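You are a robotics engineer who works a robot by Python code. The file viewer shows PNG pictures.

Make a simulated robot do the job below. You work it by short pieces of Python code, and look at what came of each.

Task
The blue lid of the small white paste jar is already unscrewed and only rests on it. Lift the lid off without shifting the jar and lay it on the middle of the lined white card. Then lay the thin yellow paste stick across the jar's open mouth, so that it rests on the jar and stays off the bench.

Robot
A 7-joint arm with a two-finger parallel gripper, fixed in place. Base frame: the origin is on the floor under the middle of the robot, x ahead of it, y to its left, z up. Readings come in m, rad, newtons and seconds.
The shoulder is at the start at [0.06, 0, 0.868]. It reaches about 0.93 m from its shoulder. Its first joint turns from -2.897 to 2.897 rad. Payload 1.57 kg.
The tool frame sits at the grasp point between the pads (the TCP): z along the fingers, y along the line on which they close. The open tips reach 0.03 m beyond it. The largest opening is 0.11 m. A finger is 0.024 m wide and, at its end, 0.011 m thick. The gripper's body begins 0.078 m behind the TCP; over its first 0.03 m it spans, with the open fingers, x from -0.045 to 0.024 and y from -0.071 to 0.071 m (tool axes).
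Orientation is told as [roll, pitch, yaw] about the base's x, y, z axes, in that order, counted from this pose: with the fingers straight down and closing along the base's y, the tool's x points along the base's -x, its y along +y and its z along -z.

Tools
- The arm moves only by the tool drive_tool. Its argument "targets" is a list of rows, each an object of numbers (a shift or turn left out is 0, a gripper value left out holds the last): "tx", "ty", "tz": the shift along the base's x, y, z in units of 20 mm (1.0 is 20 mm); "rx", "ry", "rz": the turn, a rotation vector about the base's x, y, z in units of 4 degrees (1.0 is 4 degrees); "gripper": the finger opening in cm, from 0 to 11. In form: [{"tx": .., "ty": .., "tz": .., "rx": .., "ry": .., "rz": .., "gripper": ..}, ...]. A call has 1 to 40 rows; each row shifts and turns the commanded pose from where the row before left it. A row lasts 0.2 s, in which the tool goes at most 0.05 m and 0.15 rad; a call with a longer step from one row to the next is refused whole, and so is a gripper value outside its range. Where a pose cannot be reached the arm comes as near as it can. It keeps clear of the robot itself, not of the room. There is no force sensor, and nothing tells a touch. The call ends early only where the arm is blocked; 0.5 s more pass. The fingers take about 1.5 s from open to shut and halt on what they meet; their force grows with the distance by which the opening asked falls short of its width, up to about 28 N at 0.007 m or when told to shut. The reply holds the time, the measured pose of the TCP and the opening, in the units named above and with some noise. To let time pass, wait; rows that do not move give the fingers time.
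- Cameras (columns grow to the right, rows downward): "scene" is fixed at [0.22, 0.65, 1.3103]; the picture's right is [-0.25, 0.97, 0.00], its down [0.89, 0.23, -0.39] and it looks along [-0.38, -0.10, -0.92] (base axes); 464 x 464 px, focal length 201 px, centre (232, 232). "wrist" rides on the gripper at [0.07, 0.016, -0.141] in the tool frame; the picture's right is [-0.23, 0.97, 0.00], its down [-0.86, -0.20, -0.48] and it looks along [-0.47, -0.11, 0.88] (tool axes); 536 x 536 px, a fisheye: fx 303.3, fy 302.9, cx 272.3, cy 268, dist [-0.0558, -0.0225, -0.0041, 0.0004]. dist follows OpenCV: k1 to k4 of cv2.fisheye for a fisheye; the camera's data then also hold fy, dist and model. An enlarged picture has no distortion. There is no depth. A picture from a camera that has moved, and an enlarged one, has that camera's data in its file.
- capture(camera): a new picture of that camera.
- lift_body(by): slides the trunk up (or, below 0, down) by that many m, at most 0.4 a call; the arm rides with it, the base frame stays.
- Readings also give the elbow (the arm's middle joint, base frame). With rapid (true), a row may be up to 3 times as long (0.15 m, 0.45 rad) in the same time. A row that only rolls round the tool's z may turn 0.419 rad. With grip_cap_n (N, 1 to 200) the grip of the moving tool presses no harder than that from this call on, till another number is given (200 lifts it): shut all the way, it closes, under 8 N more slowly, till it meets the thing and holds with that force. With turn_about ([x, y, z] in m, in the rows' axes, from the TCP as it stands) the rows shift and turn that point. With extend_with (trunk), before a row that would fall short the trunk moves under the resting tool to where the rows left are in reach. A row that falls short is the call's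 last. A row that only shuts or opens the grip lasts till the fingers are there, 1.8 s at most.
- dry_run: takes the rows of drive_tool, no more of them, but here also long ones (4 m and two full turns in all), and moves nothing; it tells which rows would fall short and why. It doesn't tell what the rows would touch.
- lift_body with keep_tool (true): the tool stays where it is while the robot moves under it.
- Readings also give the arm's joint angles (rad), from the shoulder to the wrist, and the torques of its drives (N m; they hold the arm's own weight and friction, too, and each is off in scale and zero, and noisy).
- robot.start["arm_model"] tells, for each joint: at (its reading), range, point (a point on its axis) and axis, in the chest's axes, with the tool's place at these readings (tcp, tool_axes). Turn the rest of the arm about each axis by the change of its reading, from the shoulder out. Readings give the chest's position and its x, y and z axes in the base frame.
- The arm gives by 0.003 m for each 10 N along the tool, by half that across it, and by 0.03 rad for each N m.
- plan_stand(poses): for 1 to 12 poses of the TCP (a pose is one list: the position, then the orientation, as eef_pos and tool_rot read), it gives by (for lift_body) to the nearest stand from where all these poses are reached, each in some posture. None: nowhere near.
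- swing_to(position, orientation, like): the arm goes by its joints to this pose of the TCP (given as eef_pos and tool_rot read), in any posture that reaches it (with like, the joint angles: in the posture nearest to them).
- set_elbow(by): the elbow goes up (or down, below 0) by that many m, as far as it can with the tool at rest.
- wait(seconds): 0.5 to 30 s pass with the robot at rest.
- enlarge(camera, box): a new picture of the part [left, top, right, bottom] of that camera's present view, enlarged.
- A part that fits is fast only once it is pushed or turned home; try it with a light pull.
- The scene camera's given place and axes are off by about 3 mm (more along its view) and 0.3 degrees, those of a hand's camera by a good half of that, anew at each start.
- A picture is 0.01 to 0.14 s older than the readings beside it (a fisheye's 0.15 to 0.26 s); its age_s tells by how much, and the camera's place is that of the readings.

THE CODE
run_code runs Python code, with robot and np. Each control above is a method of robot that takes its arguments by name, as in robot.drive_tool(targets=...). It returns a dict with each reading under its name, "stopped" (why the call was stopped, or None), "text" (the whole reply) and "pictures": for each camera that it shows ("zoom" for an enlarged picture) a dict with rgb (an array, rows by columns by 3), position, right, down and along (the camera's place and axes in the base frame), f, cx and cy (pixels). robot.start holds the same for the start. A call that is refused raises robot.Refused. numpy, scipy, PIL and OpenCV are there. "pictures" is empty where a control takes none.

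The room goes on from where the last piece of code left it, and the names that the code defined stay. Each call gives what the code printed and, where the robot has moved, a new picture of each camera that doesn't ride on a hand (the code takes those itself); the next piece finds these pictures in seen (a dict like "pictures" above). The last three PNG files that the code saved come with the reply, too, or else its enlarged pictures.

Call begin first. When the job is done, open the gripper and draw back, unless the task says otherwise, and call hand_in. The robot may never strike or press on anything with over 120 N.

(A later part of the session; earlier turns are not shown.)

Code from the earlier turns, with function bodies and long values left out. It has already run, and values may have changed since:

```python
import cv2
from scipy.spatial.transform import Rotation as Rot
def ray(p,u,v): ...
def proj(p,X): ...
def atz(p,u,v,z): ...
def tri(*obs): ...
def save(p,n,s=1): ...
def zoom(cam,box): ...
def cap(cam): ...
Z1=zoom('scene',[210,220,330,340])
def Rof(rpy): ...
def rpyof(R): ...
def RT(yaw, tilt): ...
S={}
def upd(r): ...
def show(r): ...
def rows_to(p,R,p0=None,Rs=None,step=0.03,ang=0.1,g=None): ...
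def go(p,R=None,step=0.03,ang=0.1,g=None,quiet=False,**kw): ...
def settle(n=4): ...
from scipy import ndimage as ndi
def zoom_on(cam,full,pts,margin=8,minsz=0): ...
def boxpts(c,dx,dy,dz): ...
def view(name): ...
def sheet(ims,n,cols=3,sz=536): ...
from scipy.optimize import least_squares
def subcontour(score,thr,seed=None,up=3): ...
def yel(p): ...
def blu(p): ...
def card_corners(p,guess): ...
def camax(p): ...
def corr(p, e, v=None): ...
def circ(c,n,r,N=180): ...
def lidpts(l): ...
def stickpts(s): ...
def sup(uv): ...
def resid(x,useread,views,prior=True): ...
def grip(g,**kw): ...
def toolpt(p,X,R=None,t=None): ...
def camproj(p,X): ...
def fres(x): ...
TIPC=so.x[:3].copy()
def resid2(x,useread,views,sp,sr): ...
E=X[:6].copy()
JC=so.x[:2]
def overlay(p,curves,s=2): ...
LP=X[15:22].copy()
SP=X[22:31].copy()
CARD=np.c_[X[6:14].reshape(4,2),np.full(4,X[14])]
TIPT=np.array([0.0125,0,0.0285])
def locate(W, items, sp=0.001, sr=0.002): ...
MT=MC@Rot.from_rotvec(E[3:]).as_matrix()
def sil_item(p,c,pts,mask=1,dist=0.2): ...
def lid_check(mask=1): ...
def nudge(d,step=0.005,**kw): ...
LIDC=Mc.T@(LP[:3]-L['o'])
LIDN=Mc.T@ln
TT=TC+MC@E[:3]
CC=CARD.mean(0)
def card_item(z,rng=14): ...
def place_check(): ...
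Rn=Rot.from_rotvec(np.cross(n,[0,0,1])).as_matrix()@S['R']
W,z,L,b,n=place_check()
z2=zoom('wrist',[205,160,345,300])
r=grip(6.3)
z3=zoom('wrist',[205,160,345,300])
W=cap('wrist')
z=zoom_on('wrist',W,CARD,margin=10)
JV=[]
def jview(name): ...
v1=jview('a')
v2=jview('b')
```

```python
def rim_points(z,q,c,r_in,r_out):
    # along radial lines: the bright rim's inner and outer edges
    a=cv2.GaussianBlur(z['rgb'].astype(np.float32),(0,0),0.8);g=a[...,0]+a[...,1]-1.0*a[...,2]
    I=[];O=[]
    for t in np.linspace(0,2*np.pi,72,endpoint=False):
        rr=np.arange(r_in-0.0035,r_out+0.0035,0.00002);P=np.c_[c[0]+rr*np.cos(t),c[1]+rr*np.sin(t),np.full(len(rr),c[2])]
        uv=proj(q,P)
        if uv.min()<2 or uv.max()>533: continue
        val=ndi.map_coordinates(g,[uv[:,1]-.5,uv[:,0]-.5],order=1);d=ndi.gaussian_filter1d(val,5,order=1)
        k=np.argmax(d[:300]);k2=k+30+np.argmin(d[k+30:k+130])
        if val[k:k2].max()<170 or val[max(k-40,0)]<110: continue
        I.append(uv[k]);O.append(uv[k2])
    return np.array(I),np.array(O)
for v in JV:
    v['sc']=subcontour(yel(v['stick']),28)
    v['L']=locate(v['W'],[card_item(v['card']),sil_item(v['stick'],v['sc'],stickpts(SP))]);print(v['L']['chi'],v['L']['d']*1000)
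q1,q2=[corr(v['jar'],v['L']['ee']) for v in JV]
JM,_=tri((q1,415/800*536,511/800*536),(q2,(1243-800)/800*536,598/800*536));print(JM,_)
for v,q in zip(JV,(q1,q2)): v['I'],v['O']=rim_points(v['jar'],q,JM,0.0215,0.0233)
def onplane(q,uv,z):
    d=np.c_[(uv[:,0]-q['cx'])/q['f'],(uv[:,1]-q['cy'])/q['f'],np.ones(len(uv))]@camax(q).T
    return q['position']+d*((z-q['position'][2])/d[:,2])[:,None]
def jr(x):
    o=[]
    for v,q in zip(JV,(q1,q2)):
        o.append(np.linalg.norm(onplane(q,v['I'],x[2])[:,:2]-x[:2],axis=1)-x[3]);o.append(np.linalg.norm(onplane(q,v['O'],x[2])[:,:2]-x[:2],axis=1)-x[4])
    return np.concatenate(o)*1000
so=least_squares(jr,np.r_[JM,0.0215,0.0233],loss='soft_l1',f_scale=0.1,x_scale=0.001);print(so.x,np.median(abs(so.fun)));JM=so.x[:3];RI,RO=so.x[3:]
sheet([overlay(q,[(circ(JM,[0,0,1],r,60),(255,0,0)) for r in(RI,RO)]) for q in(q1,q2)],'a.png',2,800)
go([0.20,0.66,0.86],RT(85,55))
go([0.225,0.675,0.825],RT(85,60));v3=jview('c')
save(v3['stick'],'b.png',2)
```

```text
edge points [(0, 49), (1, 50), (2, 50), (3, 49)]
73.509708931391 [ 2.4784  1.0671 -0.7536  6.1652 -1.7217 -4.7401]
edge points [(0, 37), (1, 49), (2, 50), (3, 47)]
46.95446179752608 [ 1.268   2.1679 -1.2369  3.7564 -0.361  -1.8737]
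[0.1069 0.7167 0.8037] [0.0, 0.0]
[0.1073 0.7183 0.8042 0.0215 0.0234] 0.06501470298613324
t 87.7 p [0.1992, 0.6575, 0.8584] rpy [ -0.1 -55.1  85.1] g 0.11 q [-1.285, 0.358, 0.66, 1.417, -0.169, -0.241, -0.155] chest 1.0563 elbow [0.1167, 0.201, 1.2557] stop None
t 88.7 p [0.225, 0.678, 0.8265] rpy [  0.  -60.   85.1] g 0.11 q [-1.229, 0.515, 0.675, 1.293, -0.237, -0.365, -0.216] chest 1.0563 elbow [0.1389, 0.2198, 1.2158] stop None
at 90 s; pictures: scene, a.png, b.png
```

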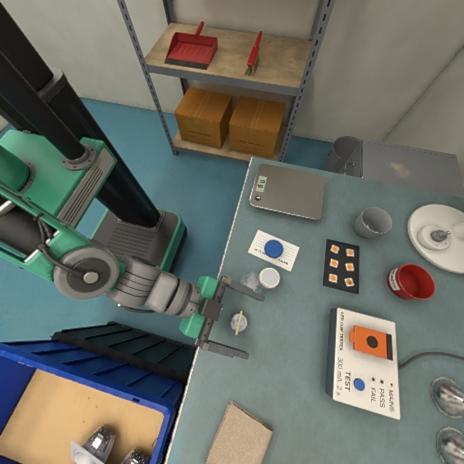

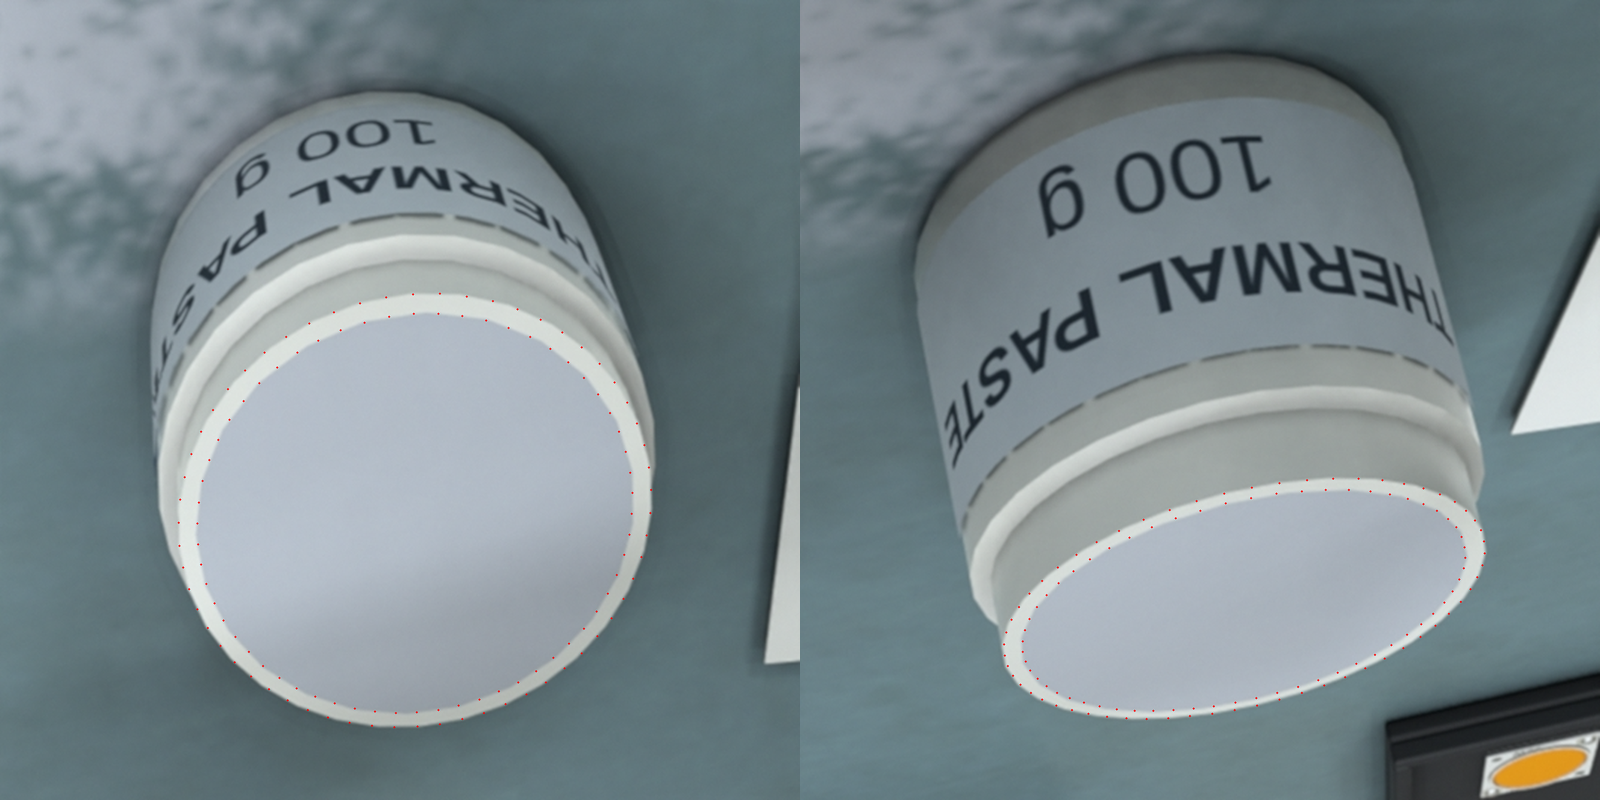

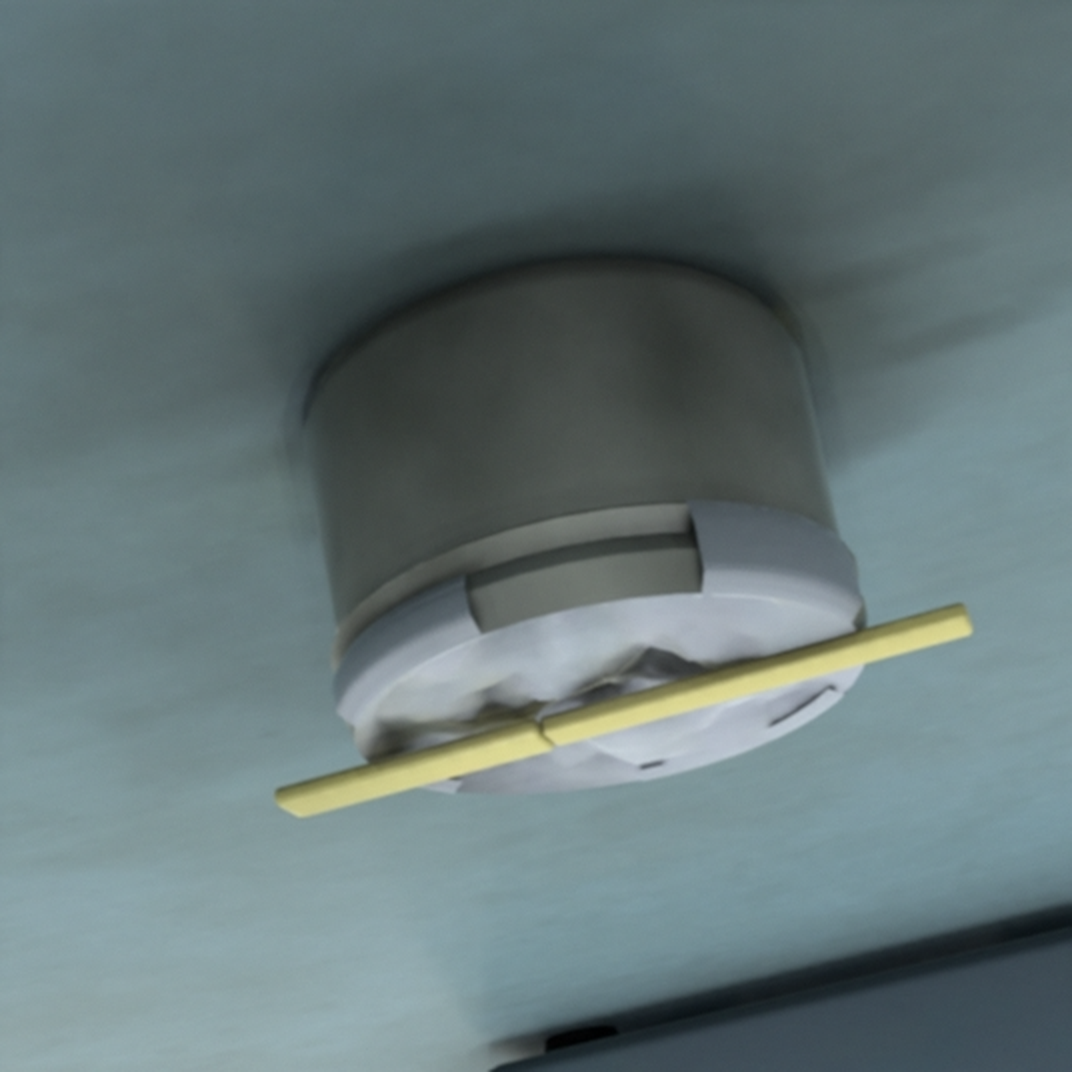

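```python
go([0.225,0.665,0.87],RT(88,45))
Rs=RT(90,20)
CT=np.array([0.0125-0.0055,0,0.0285-0.0035])   # where the stick's ends are to meet the pads, tool frame
CTC=TIPC+MT.T@(CT-TIPT)
print(robot.dry_run(targets=rows_to(SP[:3]+[0,0,0.04]-Rs@CT,Rs)+rows_to(SP[:3]-Rs@CT,Rs,p0=SP[:3]+[0,0,0.04]-Rs@CT,Rs=Rs))['text'])
go(SP[:3]+[0,0,0.04]-Rs@CT,Rs,g=7.0)
Z1b=zoom('scene',[210,220,330,340])
g=np.array([(186,36),(345,103),(311,195),(146,122)],float)
print(card_corners(Z1,g)-card_corners(Z1b,g))
sheet([Z1,Z1b],'a.png',2,700)
def stick_check():
    upd(robot.wait(seconds=0.8));W=cap('wrist')
    z=zoom_on('wrist',W,boxpts([0.2295,0.668,0.780],0.030,0.012,0.006),margin=5)
    sc=subcontour(yel(z),28)
    L=locate(W,[sil_item(z,sc,stickpts(SP))])
    c=L['o']+L['M']@CTC
    print('chi',round(L['chi'],1),'d',L['d']*1000,'contact - stick mm',(c-SP[:3])*1000,'closing axis',L['R'][:,1])
    return W,z,L,c
W,z,L,c=stick_check()
sheet([W,overlay(corr(z,L['ee']),[(stickpts(SP),(255,0,0))])],'b.png',2,800)
```

```text
t 90.8 p [0.2258, 0.6645, 0.8705] rpy [  0.  -45.1  87.9] g 0.11 q [-1.223, 0.422, 0.56, 1.304, -0.222, 0.087, -0.204] chest 1.0563 elbow [0.1327, 0.2054, 1.2536] stop None
every row is in reach
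t 92.5 p [0.2304, 0.6649, 0.8512] rpy [  0.1 -19.8  90. ] g 0.089 q [-1.269, 0.74, 0.339, 0.958, -0.141, 0.77, -0.185] chest 1.0563 elbow [0.1383, 0.2509, 1.2114] stop None
[[-0.5497 -2.5855]
 [-0.7396 -2.7207]
 [-0.9052 -3.0441]
 [-0.4797 -2.8709]]
chi 3.4 d [ 0.2794 -0.3635  0.6581  0.1393  0.2978  0.0365] contact - stick mm [-0.3243 -2.2652 41.7754] closing axis [-1.      0.0009  0.0018]
at 94 s; pictures: scene, a.png, b.png
```

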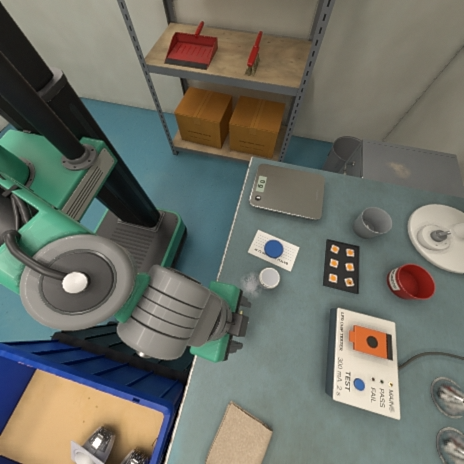

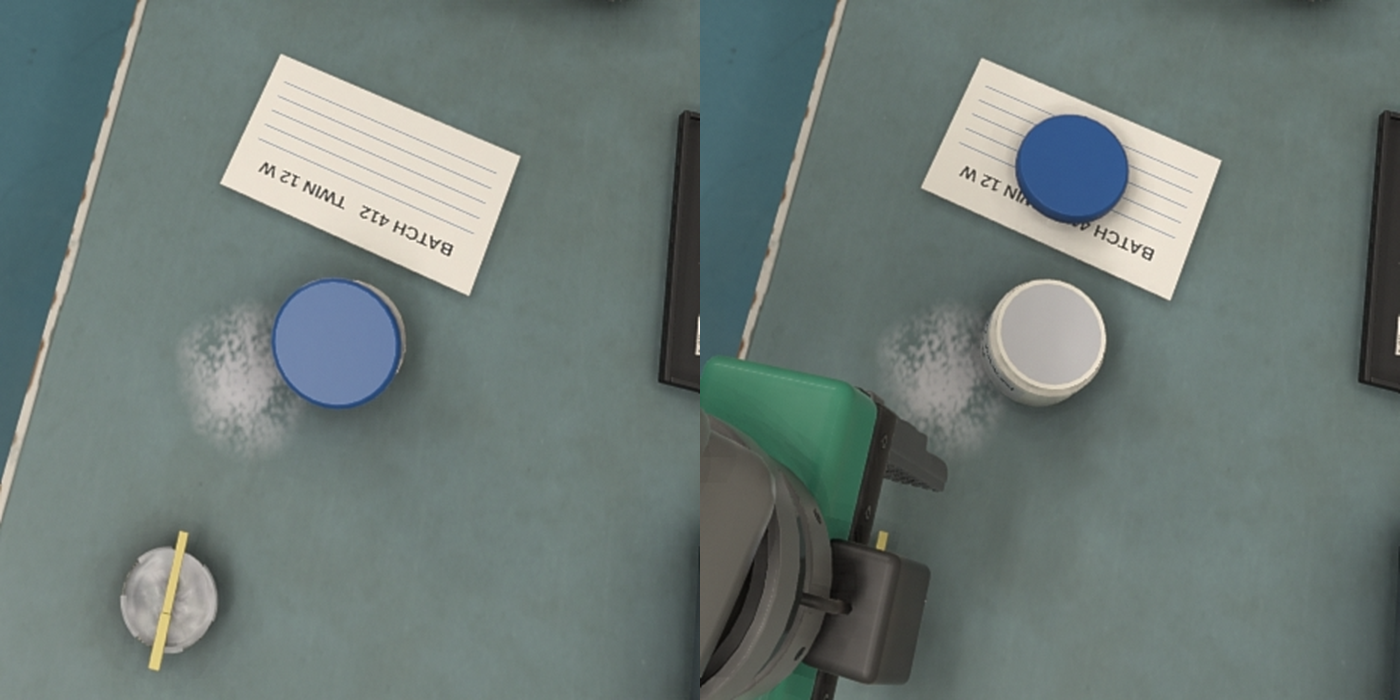

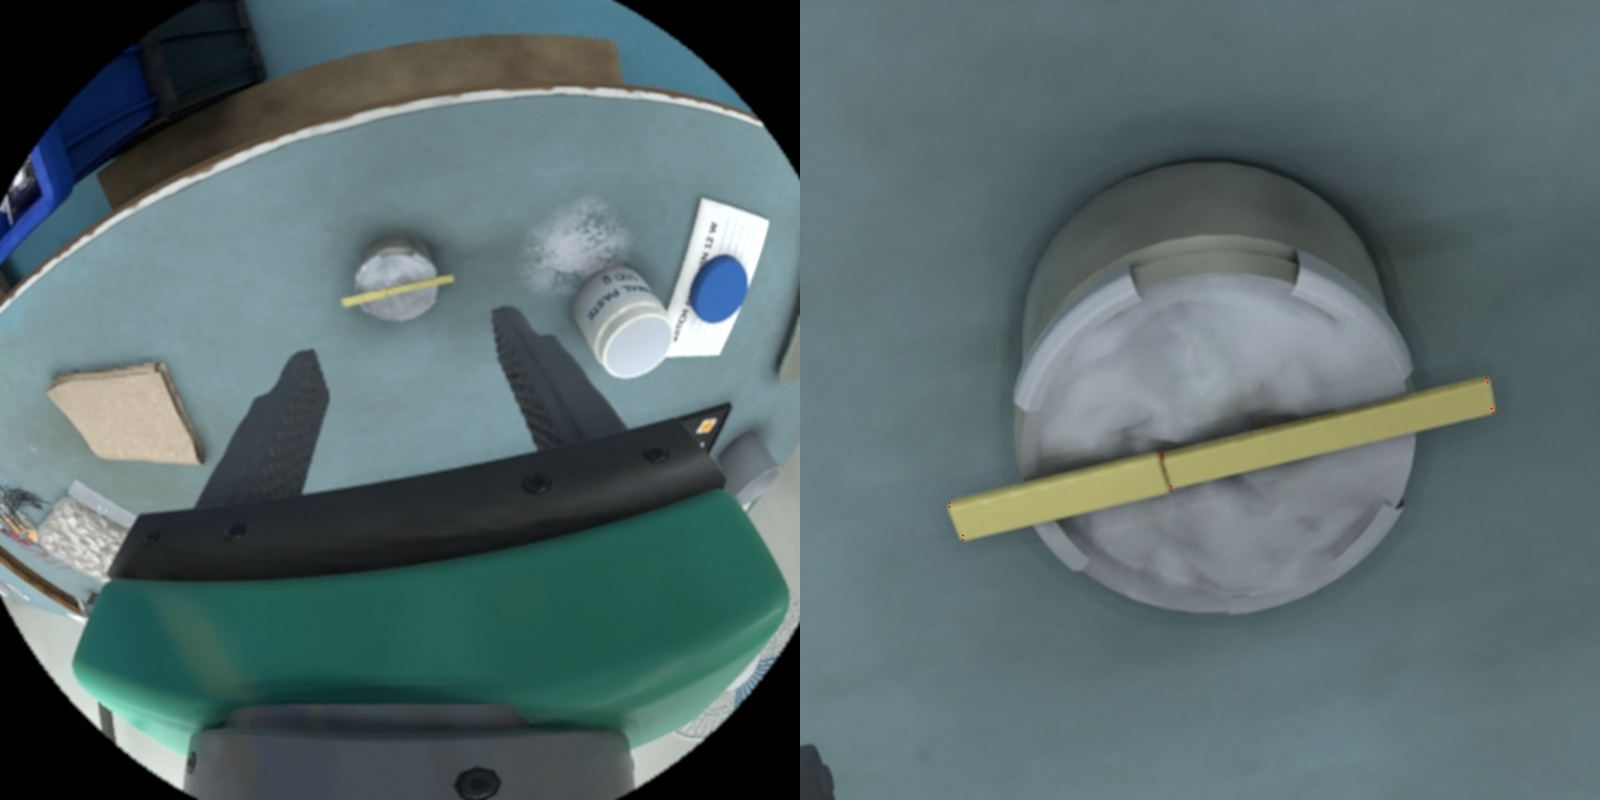

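```python
dC=np.mean([atz(Z1b,*b,0.762)-atz(Z1,*a,0.762) for a,b in zip(card_corners(Z1,g),card_corners(Z1b,g))],0);print('card shift',dC)
CARD0=CARD.copy();CARD=CARD0+np.array([atz(Z1b,*b,0.762)-atz(Z1,*a,0.762) for a,b in zip(card_corners(Z1,g),card_corners(Z1b,g))])
for v in JV[:2]:
    v['L']=locate(v['W'],[card_item(v['card']),sil_item(v['stick'],v['sc'],stickpts(SP))]);print(v['L']['chi'],v['L']['d']*1000)
q1,q2=[corr(v['jar'],v['L']['ee']) for v in JV[:2]]
so=least_squares(jr,np.r_[JM,0.0215,0.0233],loss='soft_l1',f_scale=0.1,x_scale=0.001);print(so.x,np.median(abs(so.fun)));JM=so.x[:3];RI,RO=so.x[3:]
go(S['p']+SP[:3]+[0,0,0.014]-c,Rs,step=0.008,g=6.6)
W,z,L,c=stick_check()
nudge(SP[:3]+[0,0,0.0]-c,step=0.003)
W,z,L,c=stick_check();show(S['r'])
z2=zoom('wrist',[205,155,345,295])
sheet([W,z2],'b.png',2,800)
```

```text
card shift [0.002  0.0009 0.    ]
edge points [(0, 42), (1, 44), (2, 50), (3, 50)]
6.8263214226628275 [ 0.0421 -0.3262  0.5438  0.3603  0.8957  0.0551]
edge points [(0, 35), (1, 46), (2, 49), (3, 48)]
10.365038328937265 [-0.1188  1.3172  0.686   0.6451 -0.1123  0.1928]
[0.1089 0.7183 0.804  0.0214 0.0233] 0.05112319513561267
t 95.8 p [0.2297, 0.6681, 0.8245] rpy [ -0.2 -20.   90.1] g 0.0682 q [-1.272, 0.787, 0.349, 0.941, -0.129, 0.726, -0.197] chest 1.0563 elbow [0.138, 0.2544, 1.1975] stop None
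chi 4.6 d [-0.9316 -0.4627 -0.3016  0.2692 -0.6054 -0.6889] contact - stick mm [ 0.4971  0.8897 13.3354] closing axis [-1.     -0.0016 -0.0038]
t 98.0 p [0.2296, 0.6672, 0.8091] rpy [ -0.2 -19.9  90.1] g 0.0656 q [-1.274, 0.805, 0.358, 0.939, -0.126, 0.703, -0.201] chest 1.0563 elbow [0.1423, 0.2598, 1.1951] stop None
chi 5.0 d [-0.3312 -0.1469 -0.822   0.0919 -0.2835  0.1821] contact - stick mm [-0.2444 -0.594   0.3777] closing axis [-1.     -0.0002 -0.0058]
t 98.8 p [0.2296, 0.6672, 0.8093] rpy [ -0.2 -20.   90.1] g 0.0656 q [-1.274, 0.803, 0.358, 0.939, -0.126, 0.703, -0.201] chest 1.0563 elbow [0.1423, 0.2598, 1.1951] stop None
at 99 s; pictures: scene, b.png
```

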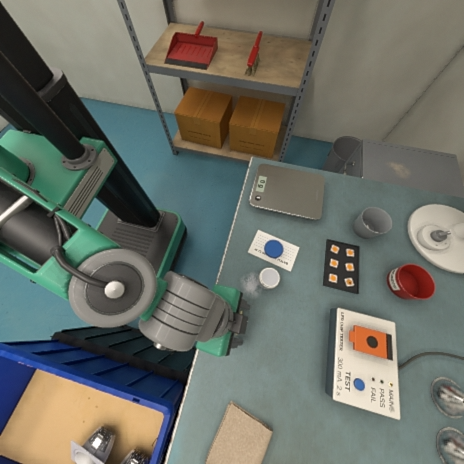

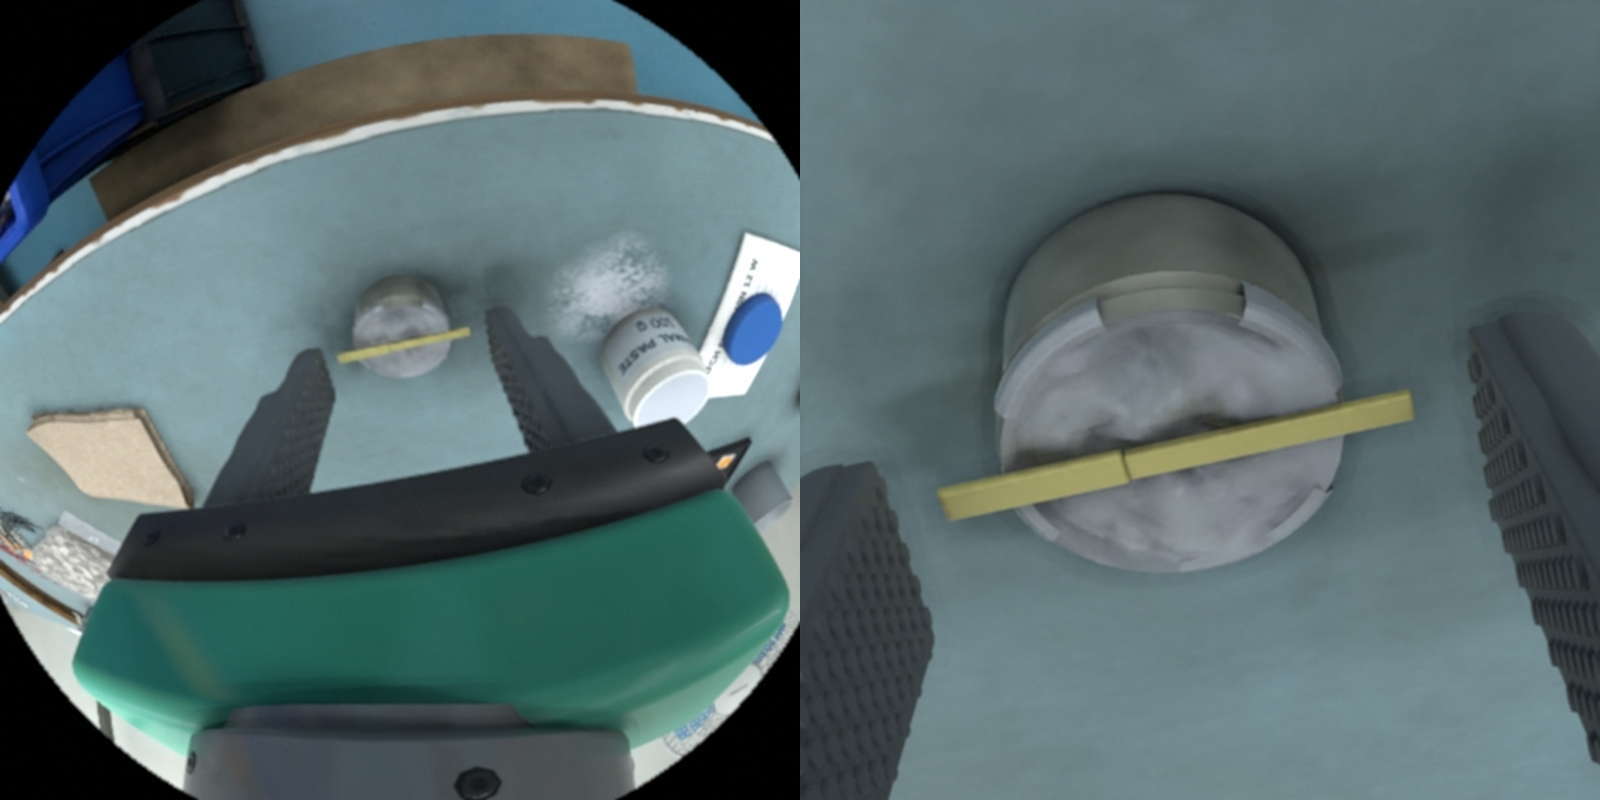

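```python
nudge([0.0002,0.0006,-0.0007])
W,z,L,c=stick_check()
if np.abs(c-SP[:3]).max()<0.001:
    r=grip(5.7,grip_cap_n=3);show(r)
    za=zoom('wrist',[205,155,345,295])
    r=grip(0,grip_cap_n=3);r=upd(robot.wait(seconds=1.0));show(r)
    zb=zoom('wrist',[205,155,345,295])
    sheet([za,zb],'b.png',2,800)
```

```text
t 99.3 p [0.2306, 0.6674, 0.8095] rpy [ -0.2 -19.9  90.1] g 0.0656 q [-1.272, 0.808, 0.356, 0.935, -0.127, 0.705, -0.201] chest 1.0563 elbow [0.142, 0.2591, 1.1915] stop None
chi 5.2 d [-0.6325 -0.1311 -0.8687  0.0488 -0.4388 -0.2745] contact - stick mm [ 0.6109 -0.0025 -0.3234] closing axis [-1.     -0.0001 -0.0055]
t 103.3 p [0.2297, 0.6689, 0.8087] rpy [ -0.2 -19.9  90.1] g 0.0575 q [-1.272, 0.81, 0.356, 0.934, -0.127, 0.703, -0.199] chest 1.0563 elbow [0.1409, 0.2602, 1.1898] stop None
t 106.4 p [0.2299, 0.6688, 0.8091] rpy [ -0.2 -19.9  90.1] g 0.0526 q [-1.272, 0.808, 0.356, 0.934, -0.127, 0.705, -0.199] chest 1.0563 elbow [0.1409, 0.2602, 1.1898] stop None
at 106 s; pictures: scene, b.png
```

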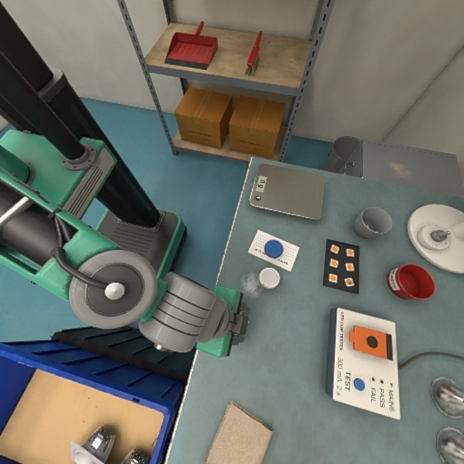

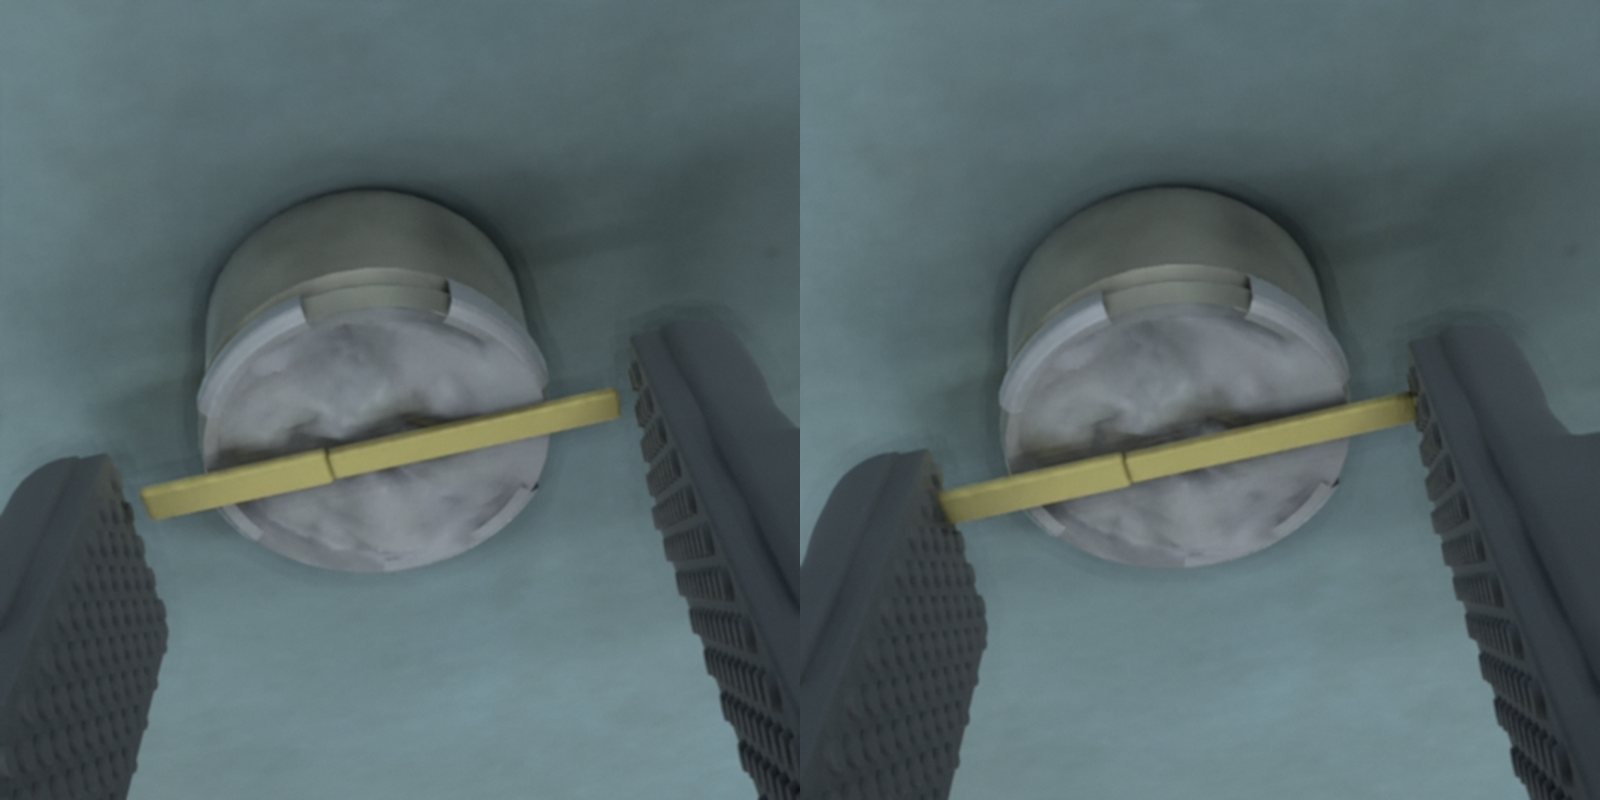

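```python
LS=L
nudge([0,0,0.006],step=0.0015)
upd(robot.wait(seconds=0.8));zc=zoom('wrist',[205,155,345,295])
nudge([0,0,0.014],step=0.003)
upd(robot.wait(seconds=1.5));zd=zoom('wrist',[205,155,345,295]);show(S['r'])
sheet([zc,zd],'b.png',2,800)
for zz in (za,zb,zc,zd):
    sc=subcontour(yel(zz),28);print(cv2.minAreaRect(sc.astype(np.float32)))
```

```text
t 107.9 p [0.2295, 0.6693, 0.8154] rpy [ -0.2 -19.9  90.1] g 0.0526 q [-1.274, 0.798, 0.354, 0.939, -0.127, 0.712, -0.197] chest 1.0563 elbow [0.1371, 0.2559, 1.1919] stop None
t 110.1 p [0.2311, 0.669, 0.8299] rpy [ -0.2 -19.9  90.1] g 0.0526 q [-1.272, 0.778, 0.346, 0.942, -0.131, 0.737, -0.194] chest 1.0563 elbow [0.1386, 0.2561, 1.2013] stop None
t 111.6 p [0.2311, 0.6691, 0.8296] rpy [ -0.2 -19.9  90.1] g 0.0526 q [-1.272, 0.778, 0.346, 0.942, -0.131, 0.737, -0.194] chest 1.0563 elbow [0.1379, 0.2548, 1.201] stop None
((255.3389434814453, 303.8402404785156), (22.671566009521484, 324.6125793457031), 77.61924743652344)
((253.53941345214844, 306.4307556152344), (22.737823486328125, 322.1665344238281), 77.69197845458984)
((253.1280517578125, 306.3663330078125), (22.438045501708984, 321.1393737792969), 77.58255767822266)
((252.02845764160156, 306.7438659667969), (22.39631462097168, 319.4153747558594), 77.90522003173828)
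at 112 s; pictures: scene, b.png
```

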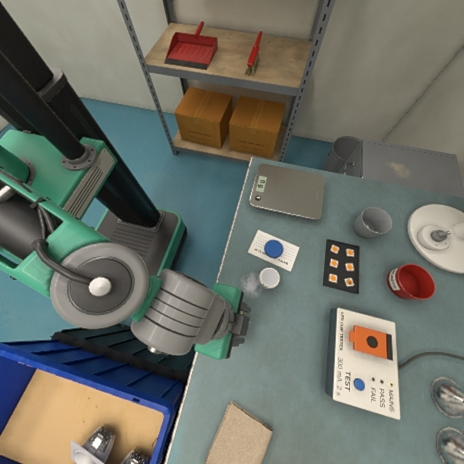

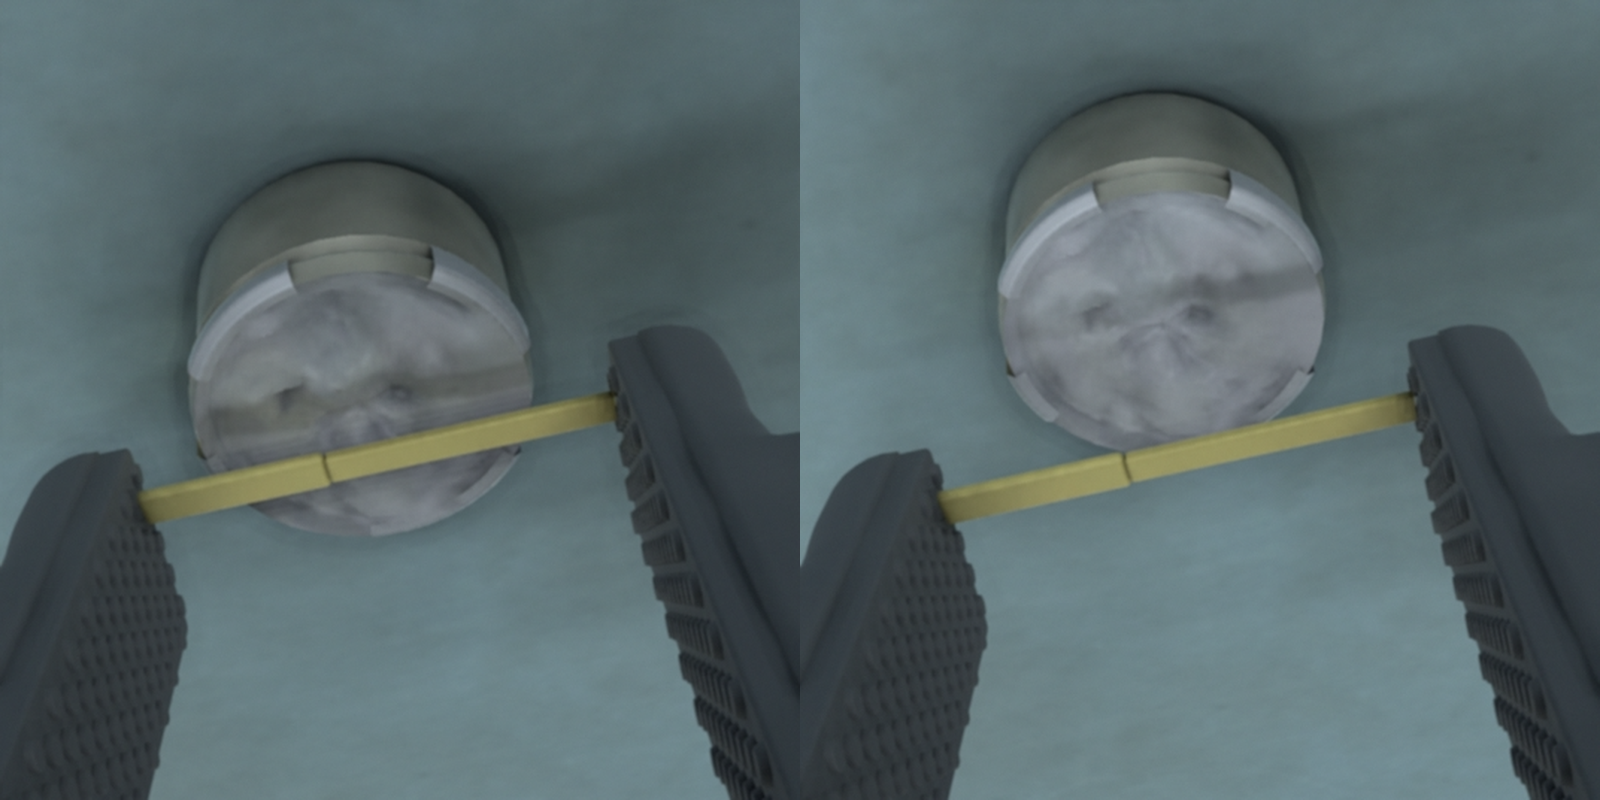

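```python
# the stick's pose in camera axes, from the last look before closing plus the small shift seen on closing
SC=LS['M'].T@(SP[:3]-LS['o']);print(SC,camproj(za,SC))
SC=SC+np.array([253.5-255.3,306.4-303.8,0])/za['f']*SC[2]
SAX=LS['M'].T@(Rot.from_euler('xyz',[0,SP[4],SP[3]]).as_matrix()[:,0])
st_t=TT+MT@SC;print(st_t)
goal=JM+[0,0,0.0006]
nudge([0,0,0.04],step=0.008)
go(goal+[0,0,0.04]-Rs@st_t,Rs,step=0.01)
def rim_item(z):
    q=corr(z,E);ee=E.copy()
    for it in range(2):
        I,O=rim_points2(z,corr(z,ee))
        fn=lambda q,I=I,O=O:np.r_[np.linalg.norm(onplane(q,I,JM[2])[:,:2]-JM[:2],axis=1)-RI,np.linalg.norm(onplane(q,O,JM[2])[:,:2]-JM[:2],axis=1)-RO]/0.0001*0.3
        so=least_squares(lambda d:np.r_[fn(corr(z,E+d)),d[:3]/0.001,d[3:]/0.002],np.zeros(6),loss='cauchy',f_scale=1.0,x_scale=0.001);ee=E+so.x
    r=fn(corr(z,ee));k=(abs(r[:len(I)])<0.8)&(abs(r[len(I):])<0.8);I,O=I[k],O[k];print('rim points',len(I))
    return (z,lambda q:np.r_[np.linalg.norm(onplane(q,I,JM[2])[:,:2]-JM[:2],axis=1)-RI,np.linalg.norm(onplane(q,O,JM[2])[:,:2]-JM[:2],axis=1)-RO]/0.0001*0.3),I,O
def rim_points2(z,q):
    a=cv2.GaussianBlur(z['rgb'].astype(np.float32),(0,0),0.8);g=a[...,0]+a[...,1]-1.0*a[...,2];y=yel(z);I=[];O=[]
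    for t in np.linspace(0,2*np.pi,72,endpoint=False):
        rr=np.arange(RI-0.003,RO+0.003,0.00002);uv=proj(q,np.c_[JM[0]+rr*np.cos(t),JM[1]+rr*np.sin(t),np.full(len(rr),JM[2])])
        if uv.min()<2 or uv.max()>533: continue
        sm=lambda im:ndi.map_coordinates(im,[uv[:,1]-.5,uv[:,0]-.5],order=1)
        if sm(y).max()>25: continue
        val=sm(g);d=ndi.gaussian_filter1d(val,5,order=1)
        k=np.argmax(d[:250]);k2=k+50+np.argmin(d[k+50:k+140])
        I.append(uv[k]);O.append(uv[k2])
    return np.array(I),np.array(O)
def jar_check():
    upd(robot.wait(seconds=0.8));W=cap('wrist')
    z=zoom_on('wrist',W,boxpts(JM,0.029,0.026,0.004),margin=6)
    it,I,O=rim_item(z);items=[it]
    try: items.append(card_item(zoom_on('wrist',W,CARD,margin=10)))
    except Exception as e: print(e)
    L=locate(W,items);c=L['o']+L['M']@SC
    print('chi',round(L['chi'],1),'d',L['d']*1000,'stick - goal mm',(c-goal)*1000,'axis',L['M']@SAX)
    a=overlay(corr(z,L['ee']),[(circ(JM,[0,0,1],r,60),(255,0,0)) for r in(RI,RO)])
    for u,w in np.vstack([I,O])*2: cv2.circle(a,(int(u),int(w)),2,(0,160,0),-1)
    return W,a,L,c
W,a,L,c=jar_check()
sheet([W,a],'b.png',2,800)
```

```text
[-0.0004 -0.0215  0.1754] [[255.0615 304.3053]]
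[0.0078 0.0002 0.0241]
t 113.1 p [0.2289, 0.6687, 0.8675] rpy [ -0.2 -19.9  90.1] g 0.0526 q [-1.272, 0.731, 0.321, 0.948, -0.14, 0.801, -0.182] chest 1.0563 elbow [0.1373, 0.2474, 1.2182] stop None
t 116.2 p [0.1102, 0.7155, 0.8718] rpy [ -0.1 -20.3  90.1] g 0.0526 q [-1.487, 0.845, 0.262, 0.826, -0.04, 0.855, -0.047] chest 1.0563 elbow [0.0844, 0.2732, 1.1984] stop None
rim points 64
edge points [(0, 50), (1, 42), (2, 50), (3, 50)]
chi 9.3 d [ 0.5476 -0.0546  0.6023  0.7081  0.4208  1.8045] stick - goal mm [ 0.0012 -1.9436 42.6287] axis [ 1.     -0.0011 -0.0001]
at 117 s; pictures: scene, b.png
```

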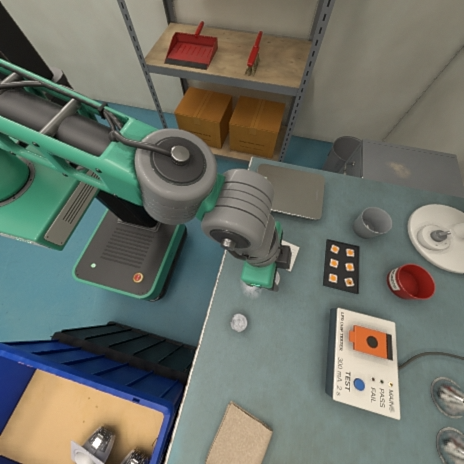

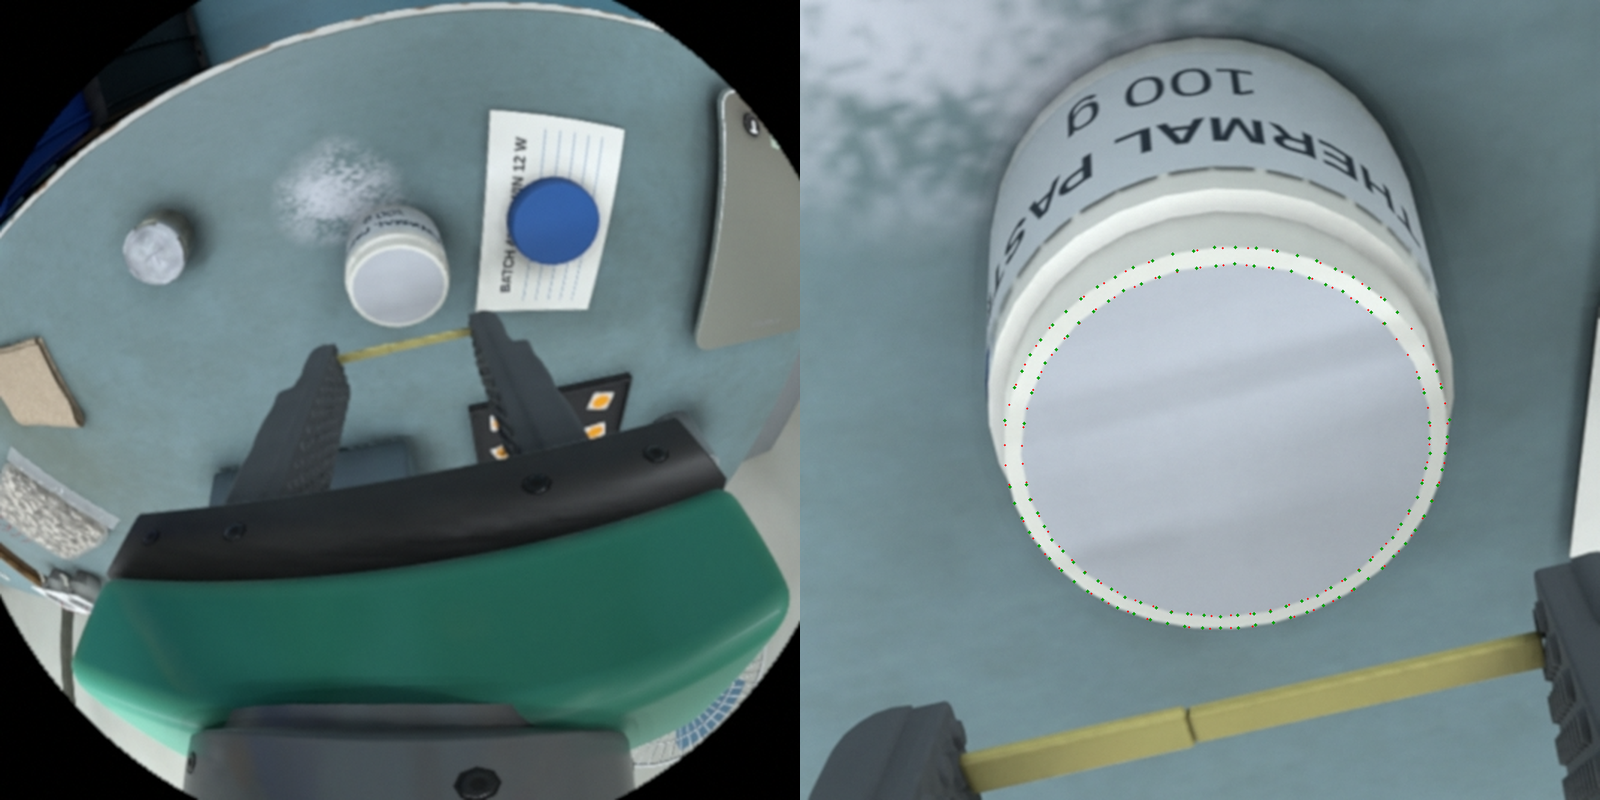

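```python
go(S['p']+goal+[0,0,0.011]-c,Rs,step=0.006)
W,a1,L,c=jar_check()
nudge(goal+[0,0,0.004]-c,step=0.002)
W,a2,L,c=jar_check()
sheet([a1,a2],'b.png',2,800)
```

```text
t 118.6 p [0.1096, 0.7173, 0.8407] rpy [  0.  -20.2  90. ] g 0.0526 q [-1.487, 0.895, 0.274, 0.81, -0.04, 0.81, -0.051] chest 1.0563 elbow [0.0822, 0.2786, 1.1788] stop None
rim points 51
edge points [(0, 45), (1, 34), (2, 45), (3, 50)]
chi 8.8 d [ 0.3045  0.5194  0.0605 -0.0023  1.1853  0.4102] stick - goal mm [ 0.3709  0.4609 10.0114] axis [ 1.     -0.0015  0.0002]
t 120.5 p [0.1102, 0.7178, 0.8329] rpy [  0.  -20.2  90. ] g 0.0526 q [-1.487, 0.908, 0.276, 0.805, -0.038, 0.801, -0.051] chest 1.0563 elbow [0.085, 0.2826, 1.1763] stop None
rim points 53
edge points [(0, 43), (1, 33), (2, 45), (3, 50)]
chi 10.6 d [ 0.3901 -0.7315  0.6651  1.0285  1.3544  1.0307] stick - goal mm [0.2956 0.9332 3.4864] axis [ 1.     -0.0013 -0.0006]
at 121 s; pictures: scene, b.png
```

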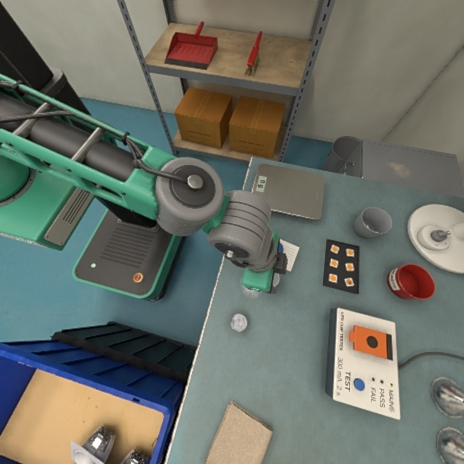

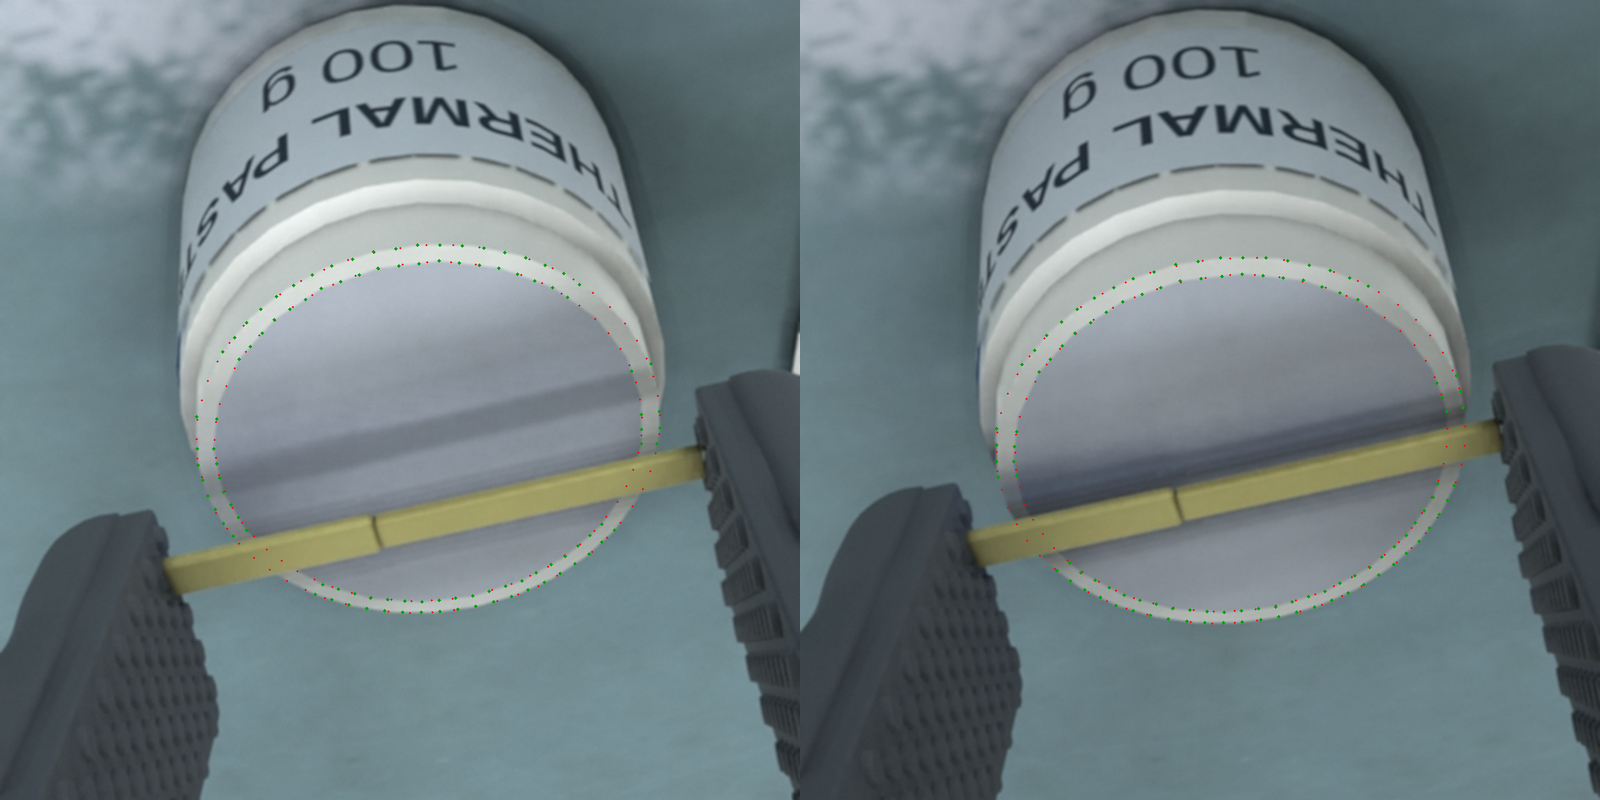

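```python
nudge(goal+[0,0,0.0007]-c,step=0.001)
W,a1,L,c=jar_check()
ze=zoom('wrist',[205,155,345,295]);print(cv2.minAreaRect(subcontour(yel(ze),28).astype(np.float32)))
sheet([a1,ze],'b.png',2,800)
```

```text
t 122.2 p [0.1092, 0.717, 0.8307] rpy [  0.  -20.2  90. ] g 0.0526 q [-1.489, 0.906, 0.279, 0.81, -0.038, 0.794, -0.051] chest 1.0563 elbow [0.0826, 0.2802, 1.1777] stop None
rim points 56
edge points [(0, 42), (1, 30), (2, 44), (3, 50)]
chi 9.3 d [-0.2683 -0.1074  0.2632 -0.0805  0.1675  0.6205] stick - goal mm [-0.4867  0.0464  1.2137] axis [ 1.     -0.001  -0.0003]
((252.45420837402344, 306.6539306640625), (22.542057037353516, 320.4672546386719), 77.71768188476562)
at 123 s; pictures: scene, b.png
```

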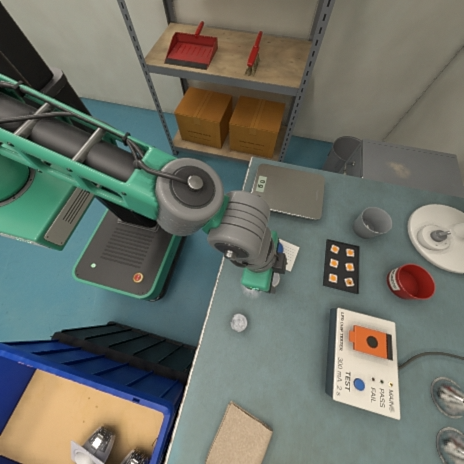

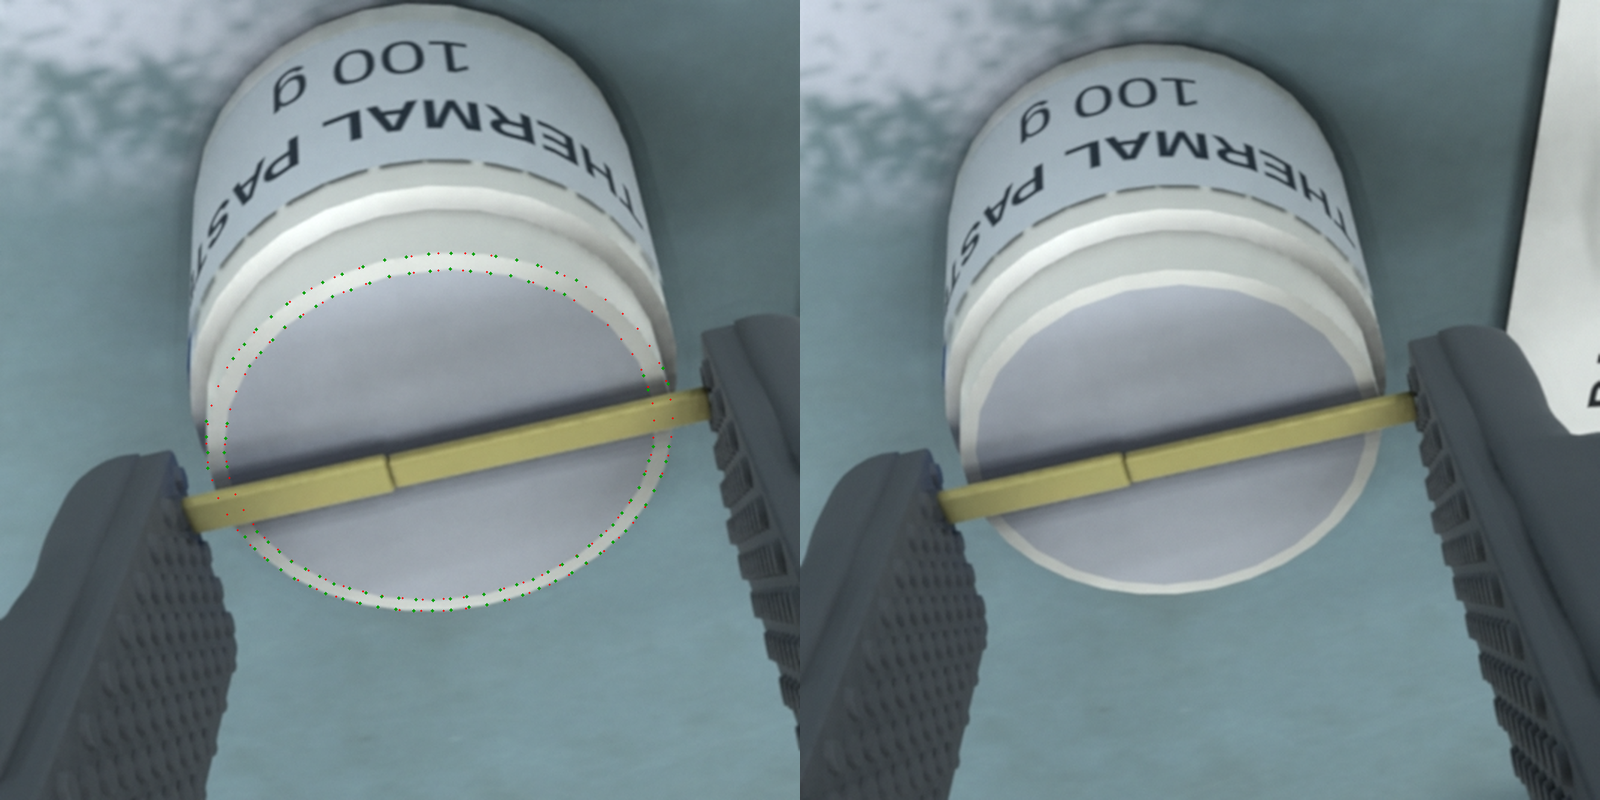

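```python
nudge([0.0002,0,-0.0009],step=0.001)
W,a1,L,c=jar_check()
ze=zoom('wrist',[205,155,345,295]);print(cv2.minAreaRect(subcontour(yel(ze),28).astype(np.float32)))
sheet([a1,ze],'b.png',2,800)
```

```text
t 123.5 p [0.1107, 0.7154, 0.8321] rpy [ -0.1 -20.2  90. ] g 0.0526 q [-1.489, 0.901, 0.283, 0.813, -0.038, 0.791, -0.051] chest 1.0563 elbow [0.0813, 0.2792, 1.1772] stop None
rim points 56
edge points [(0, 39), (1, 30), (2, 44), (3, 50)]
chi 10.4 d [-0.9161 -0.7083  1.1018  0.6734 -0.2232  0.3142] stick - goal mm [-0.2958 -0.4542  0.057 ] axis [ 1.     -0.0011 -0.0005]
((252.31373596191406, 306.8721923828125), (22.095739364624023, 319.4748840332031), 77.81136322021484)
at 124 s; pictures: scene, b.png
```

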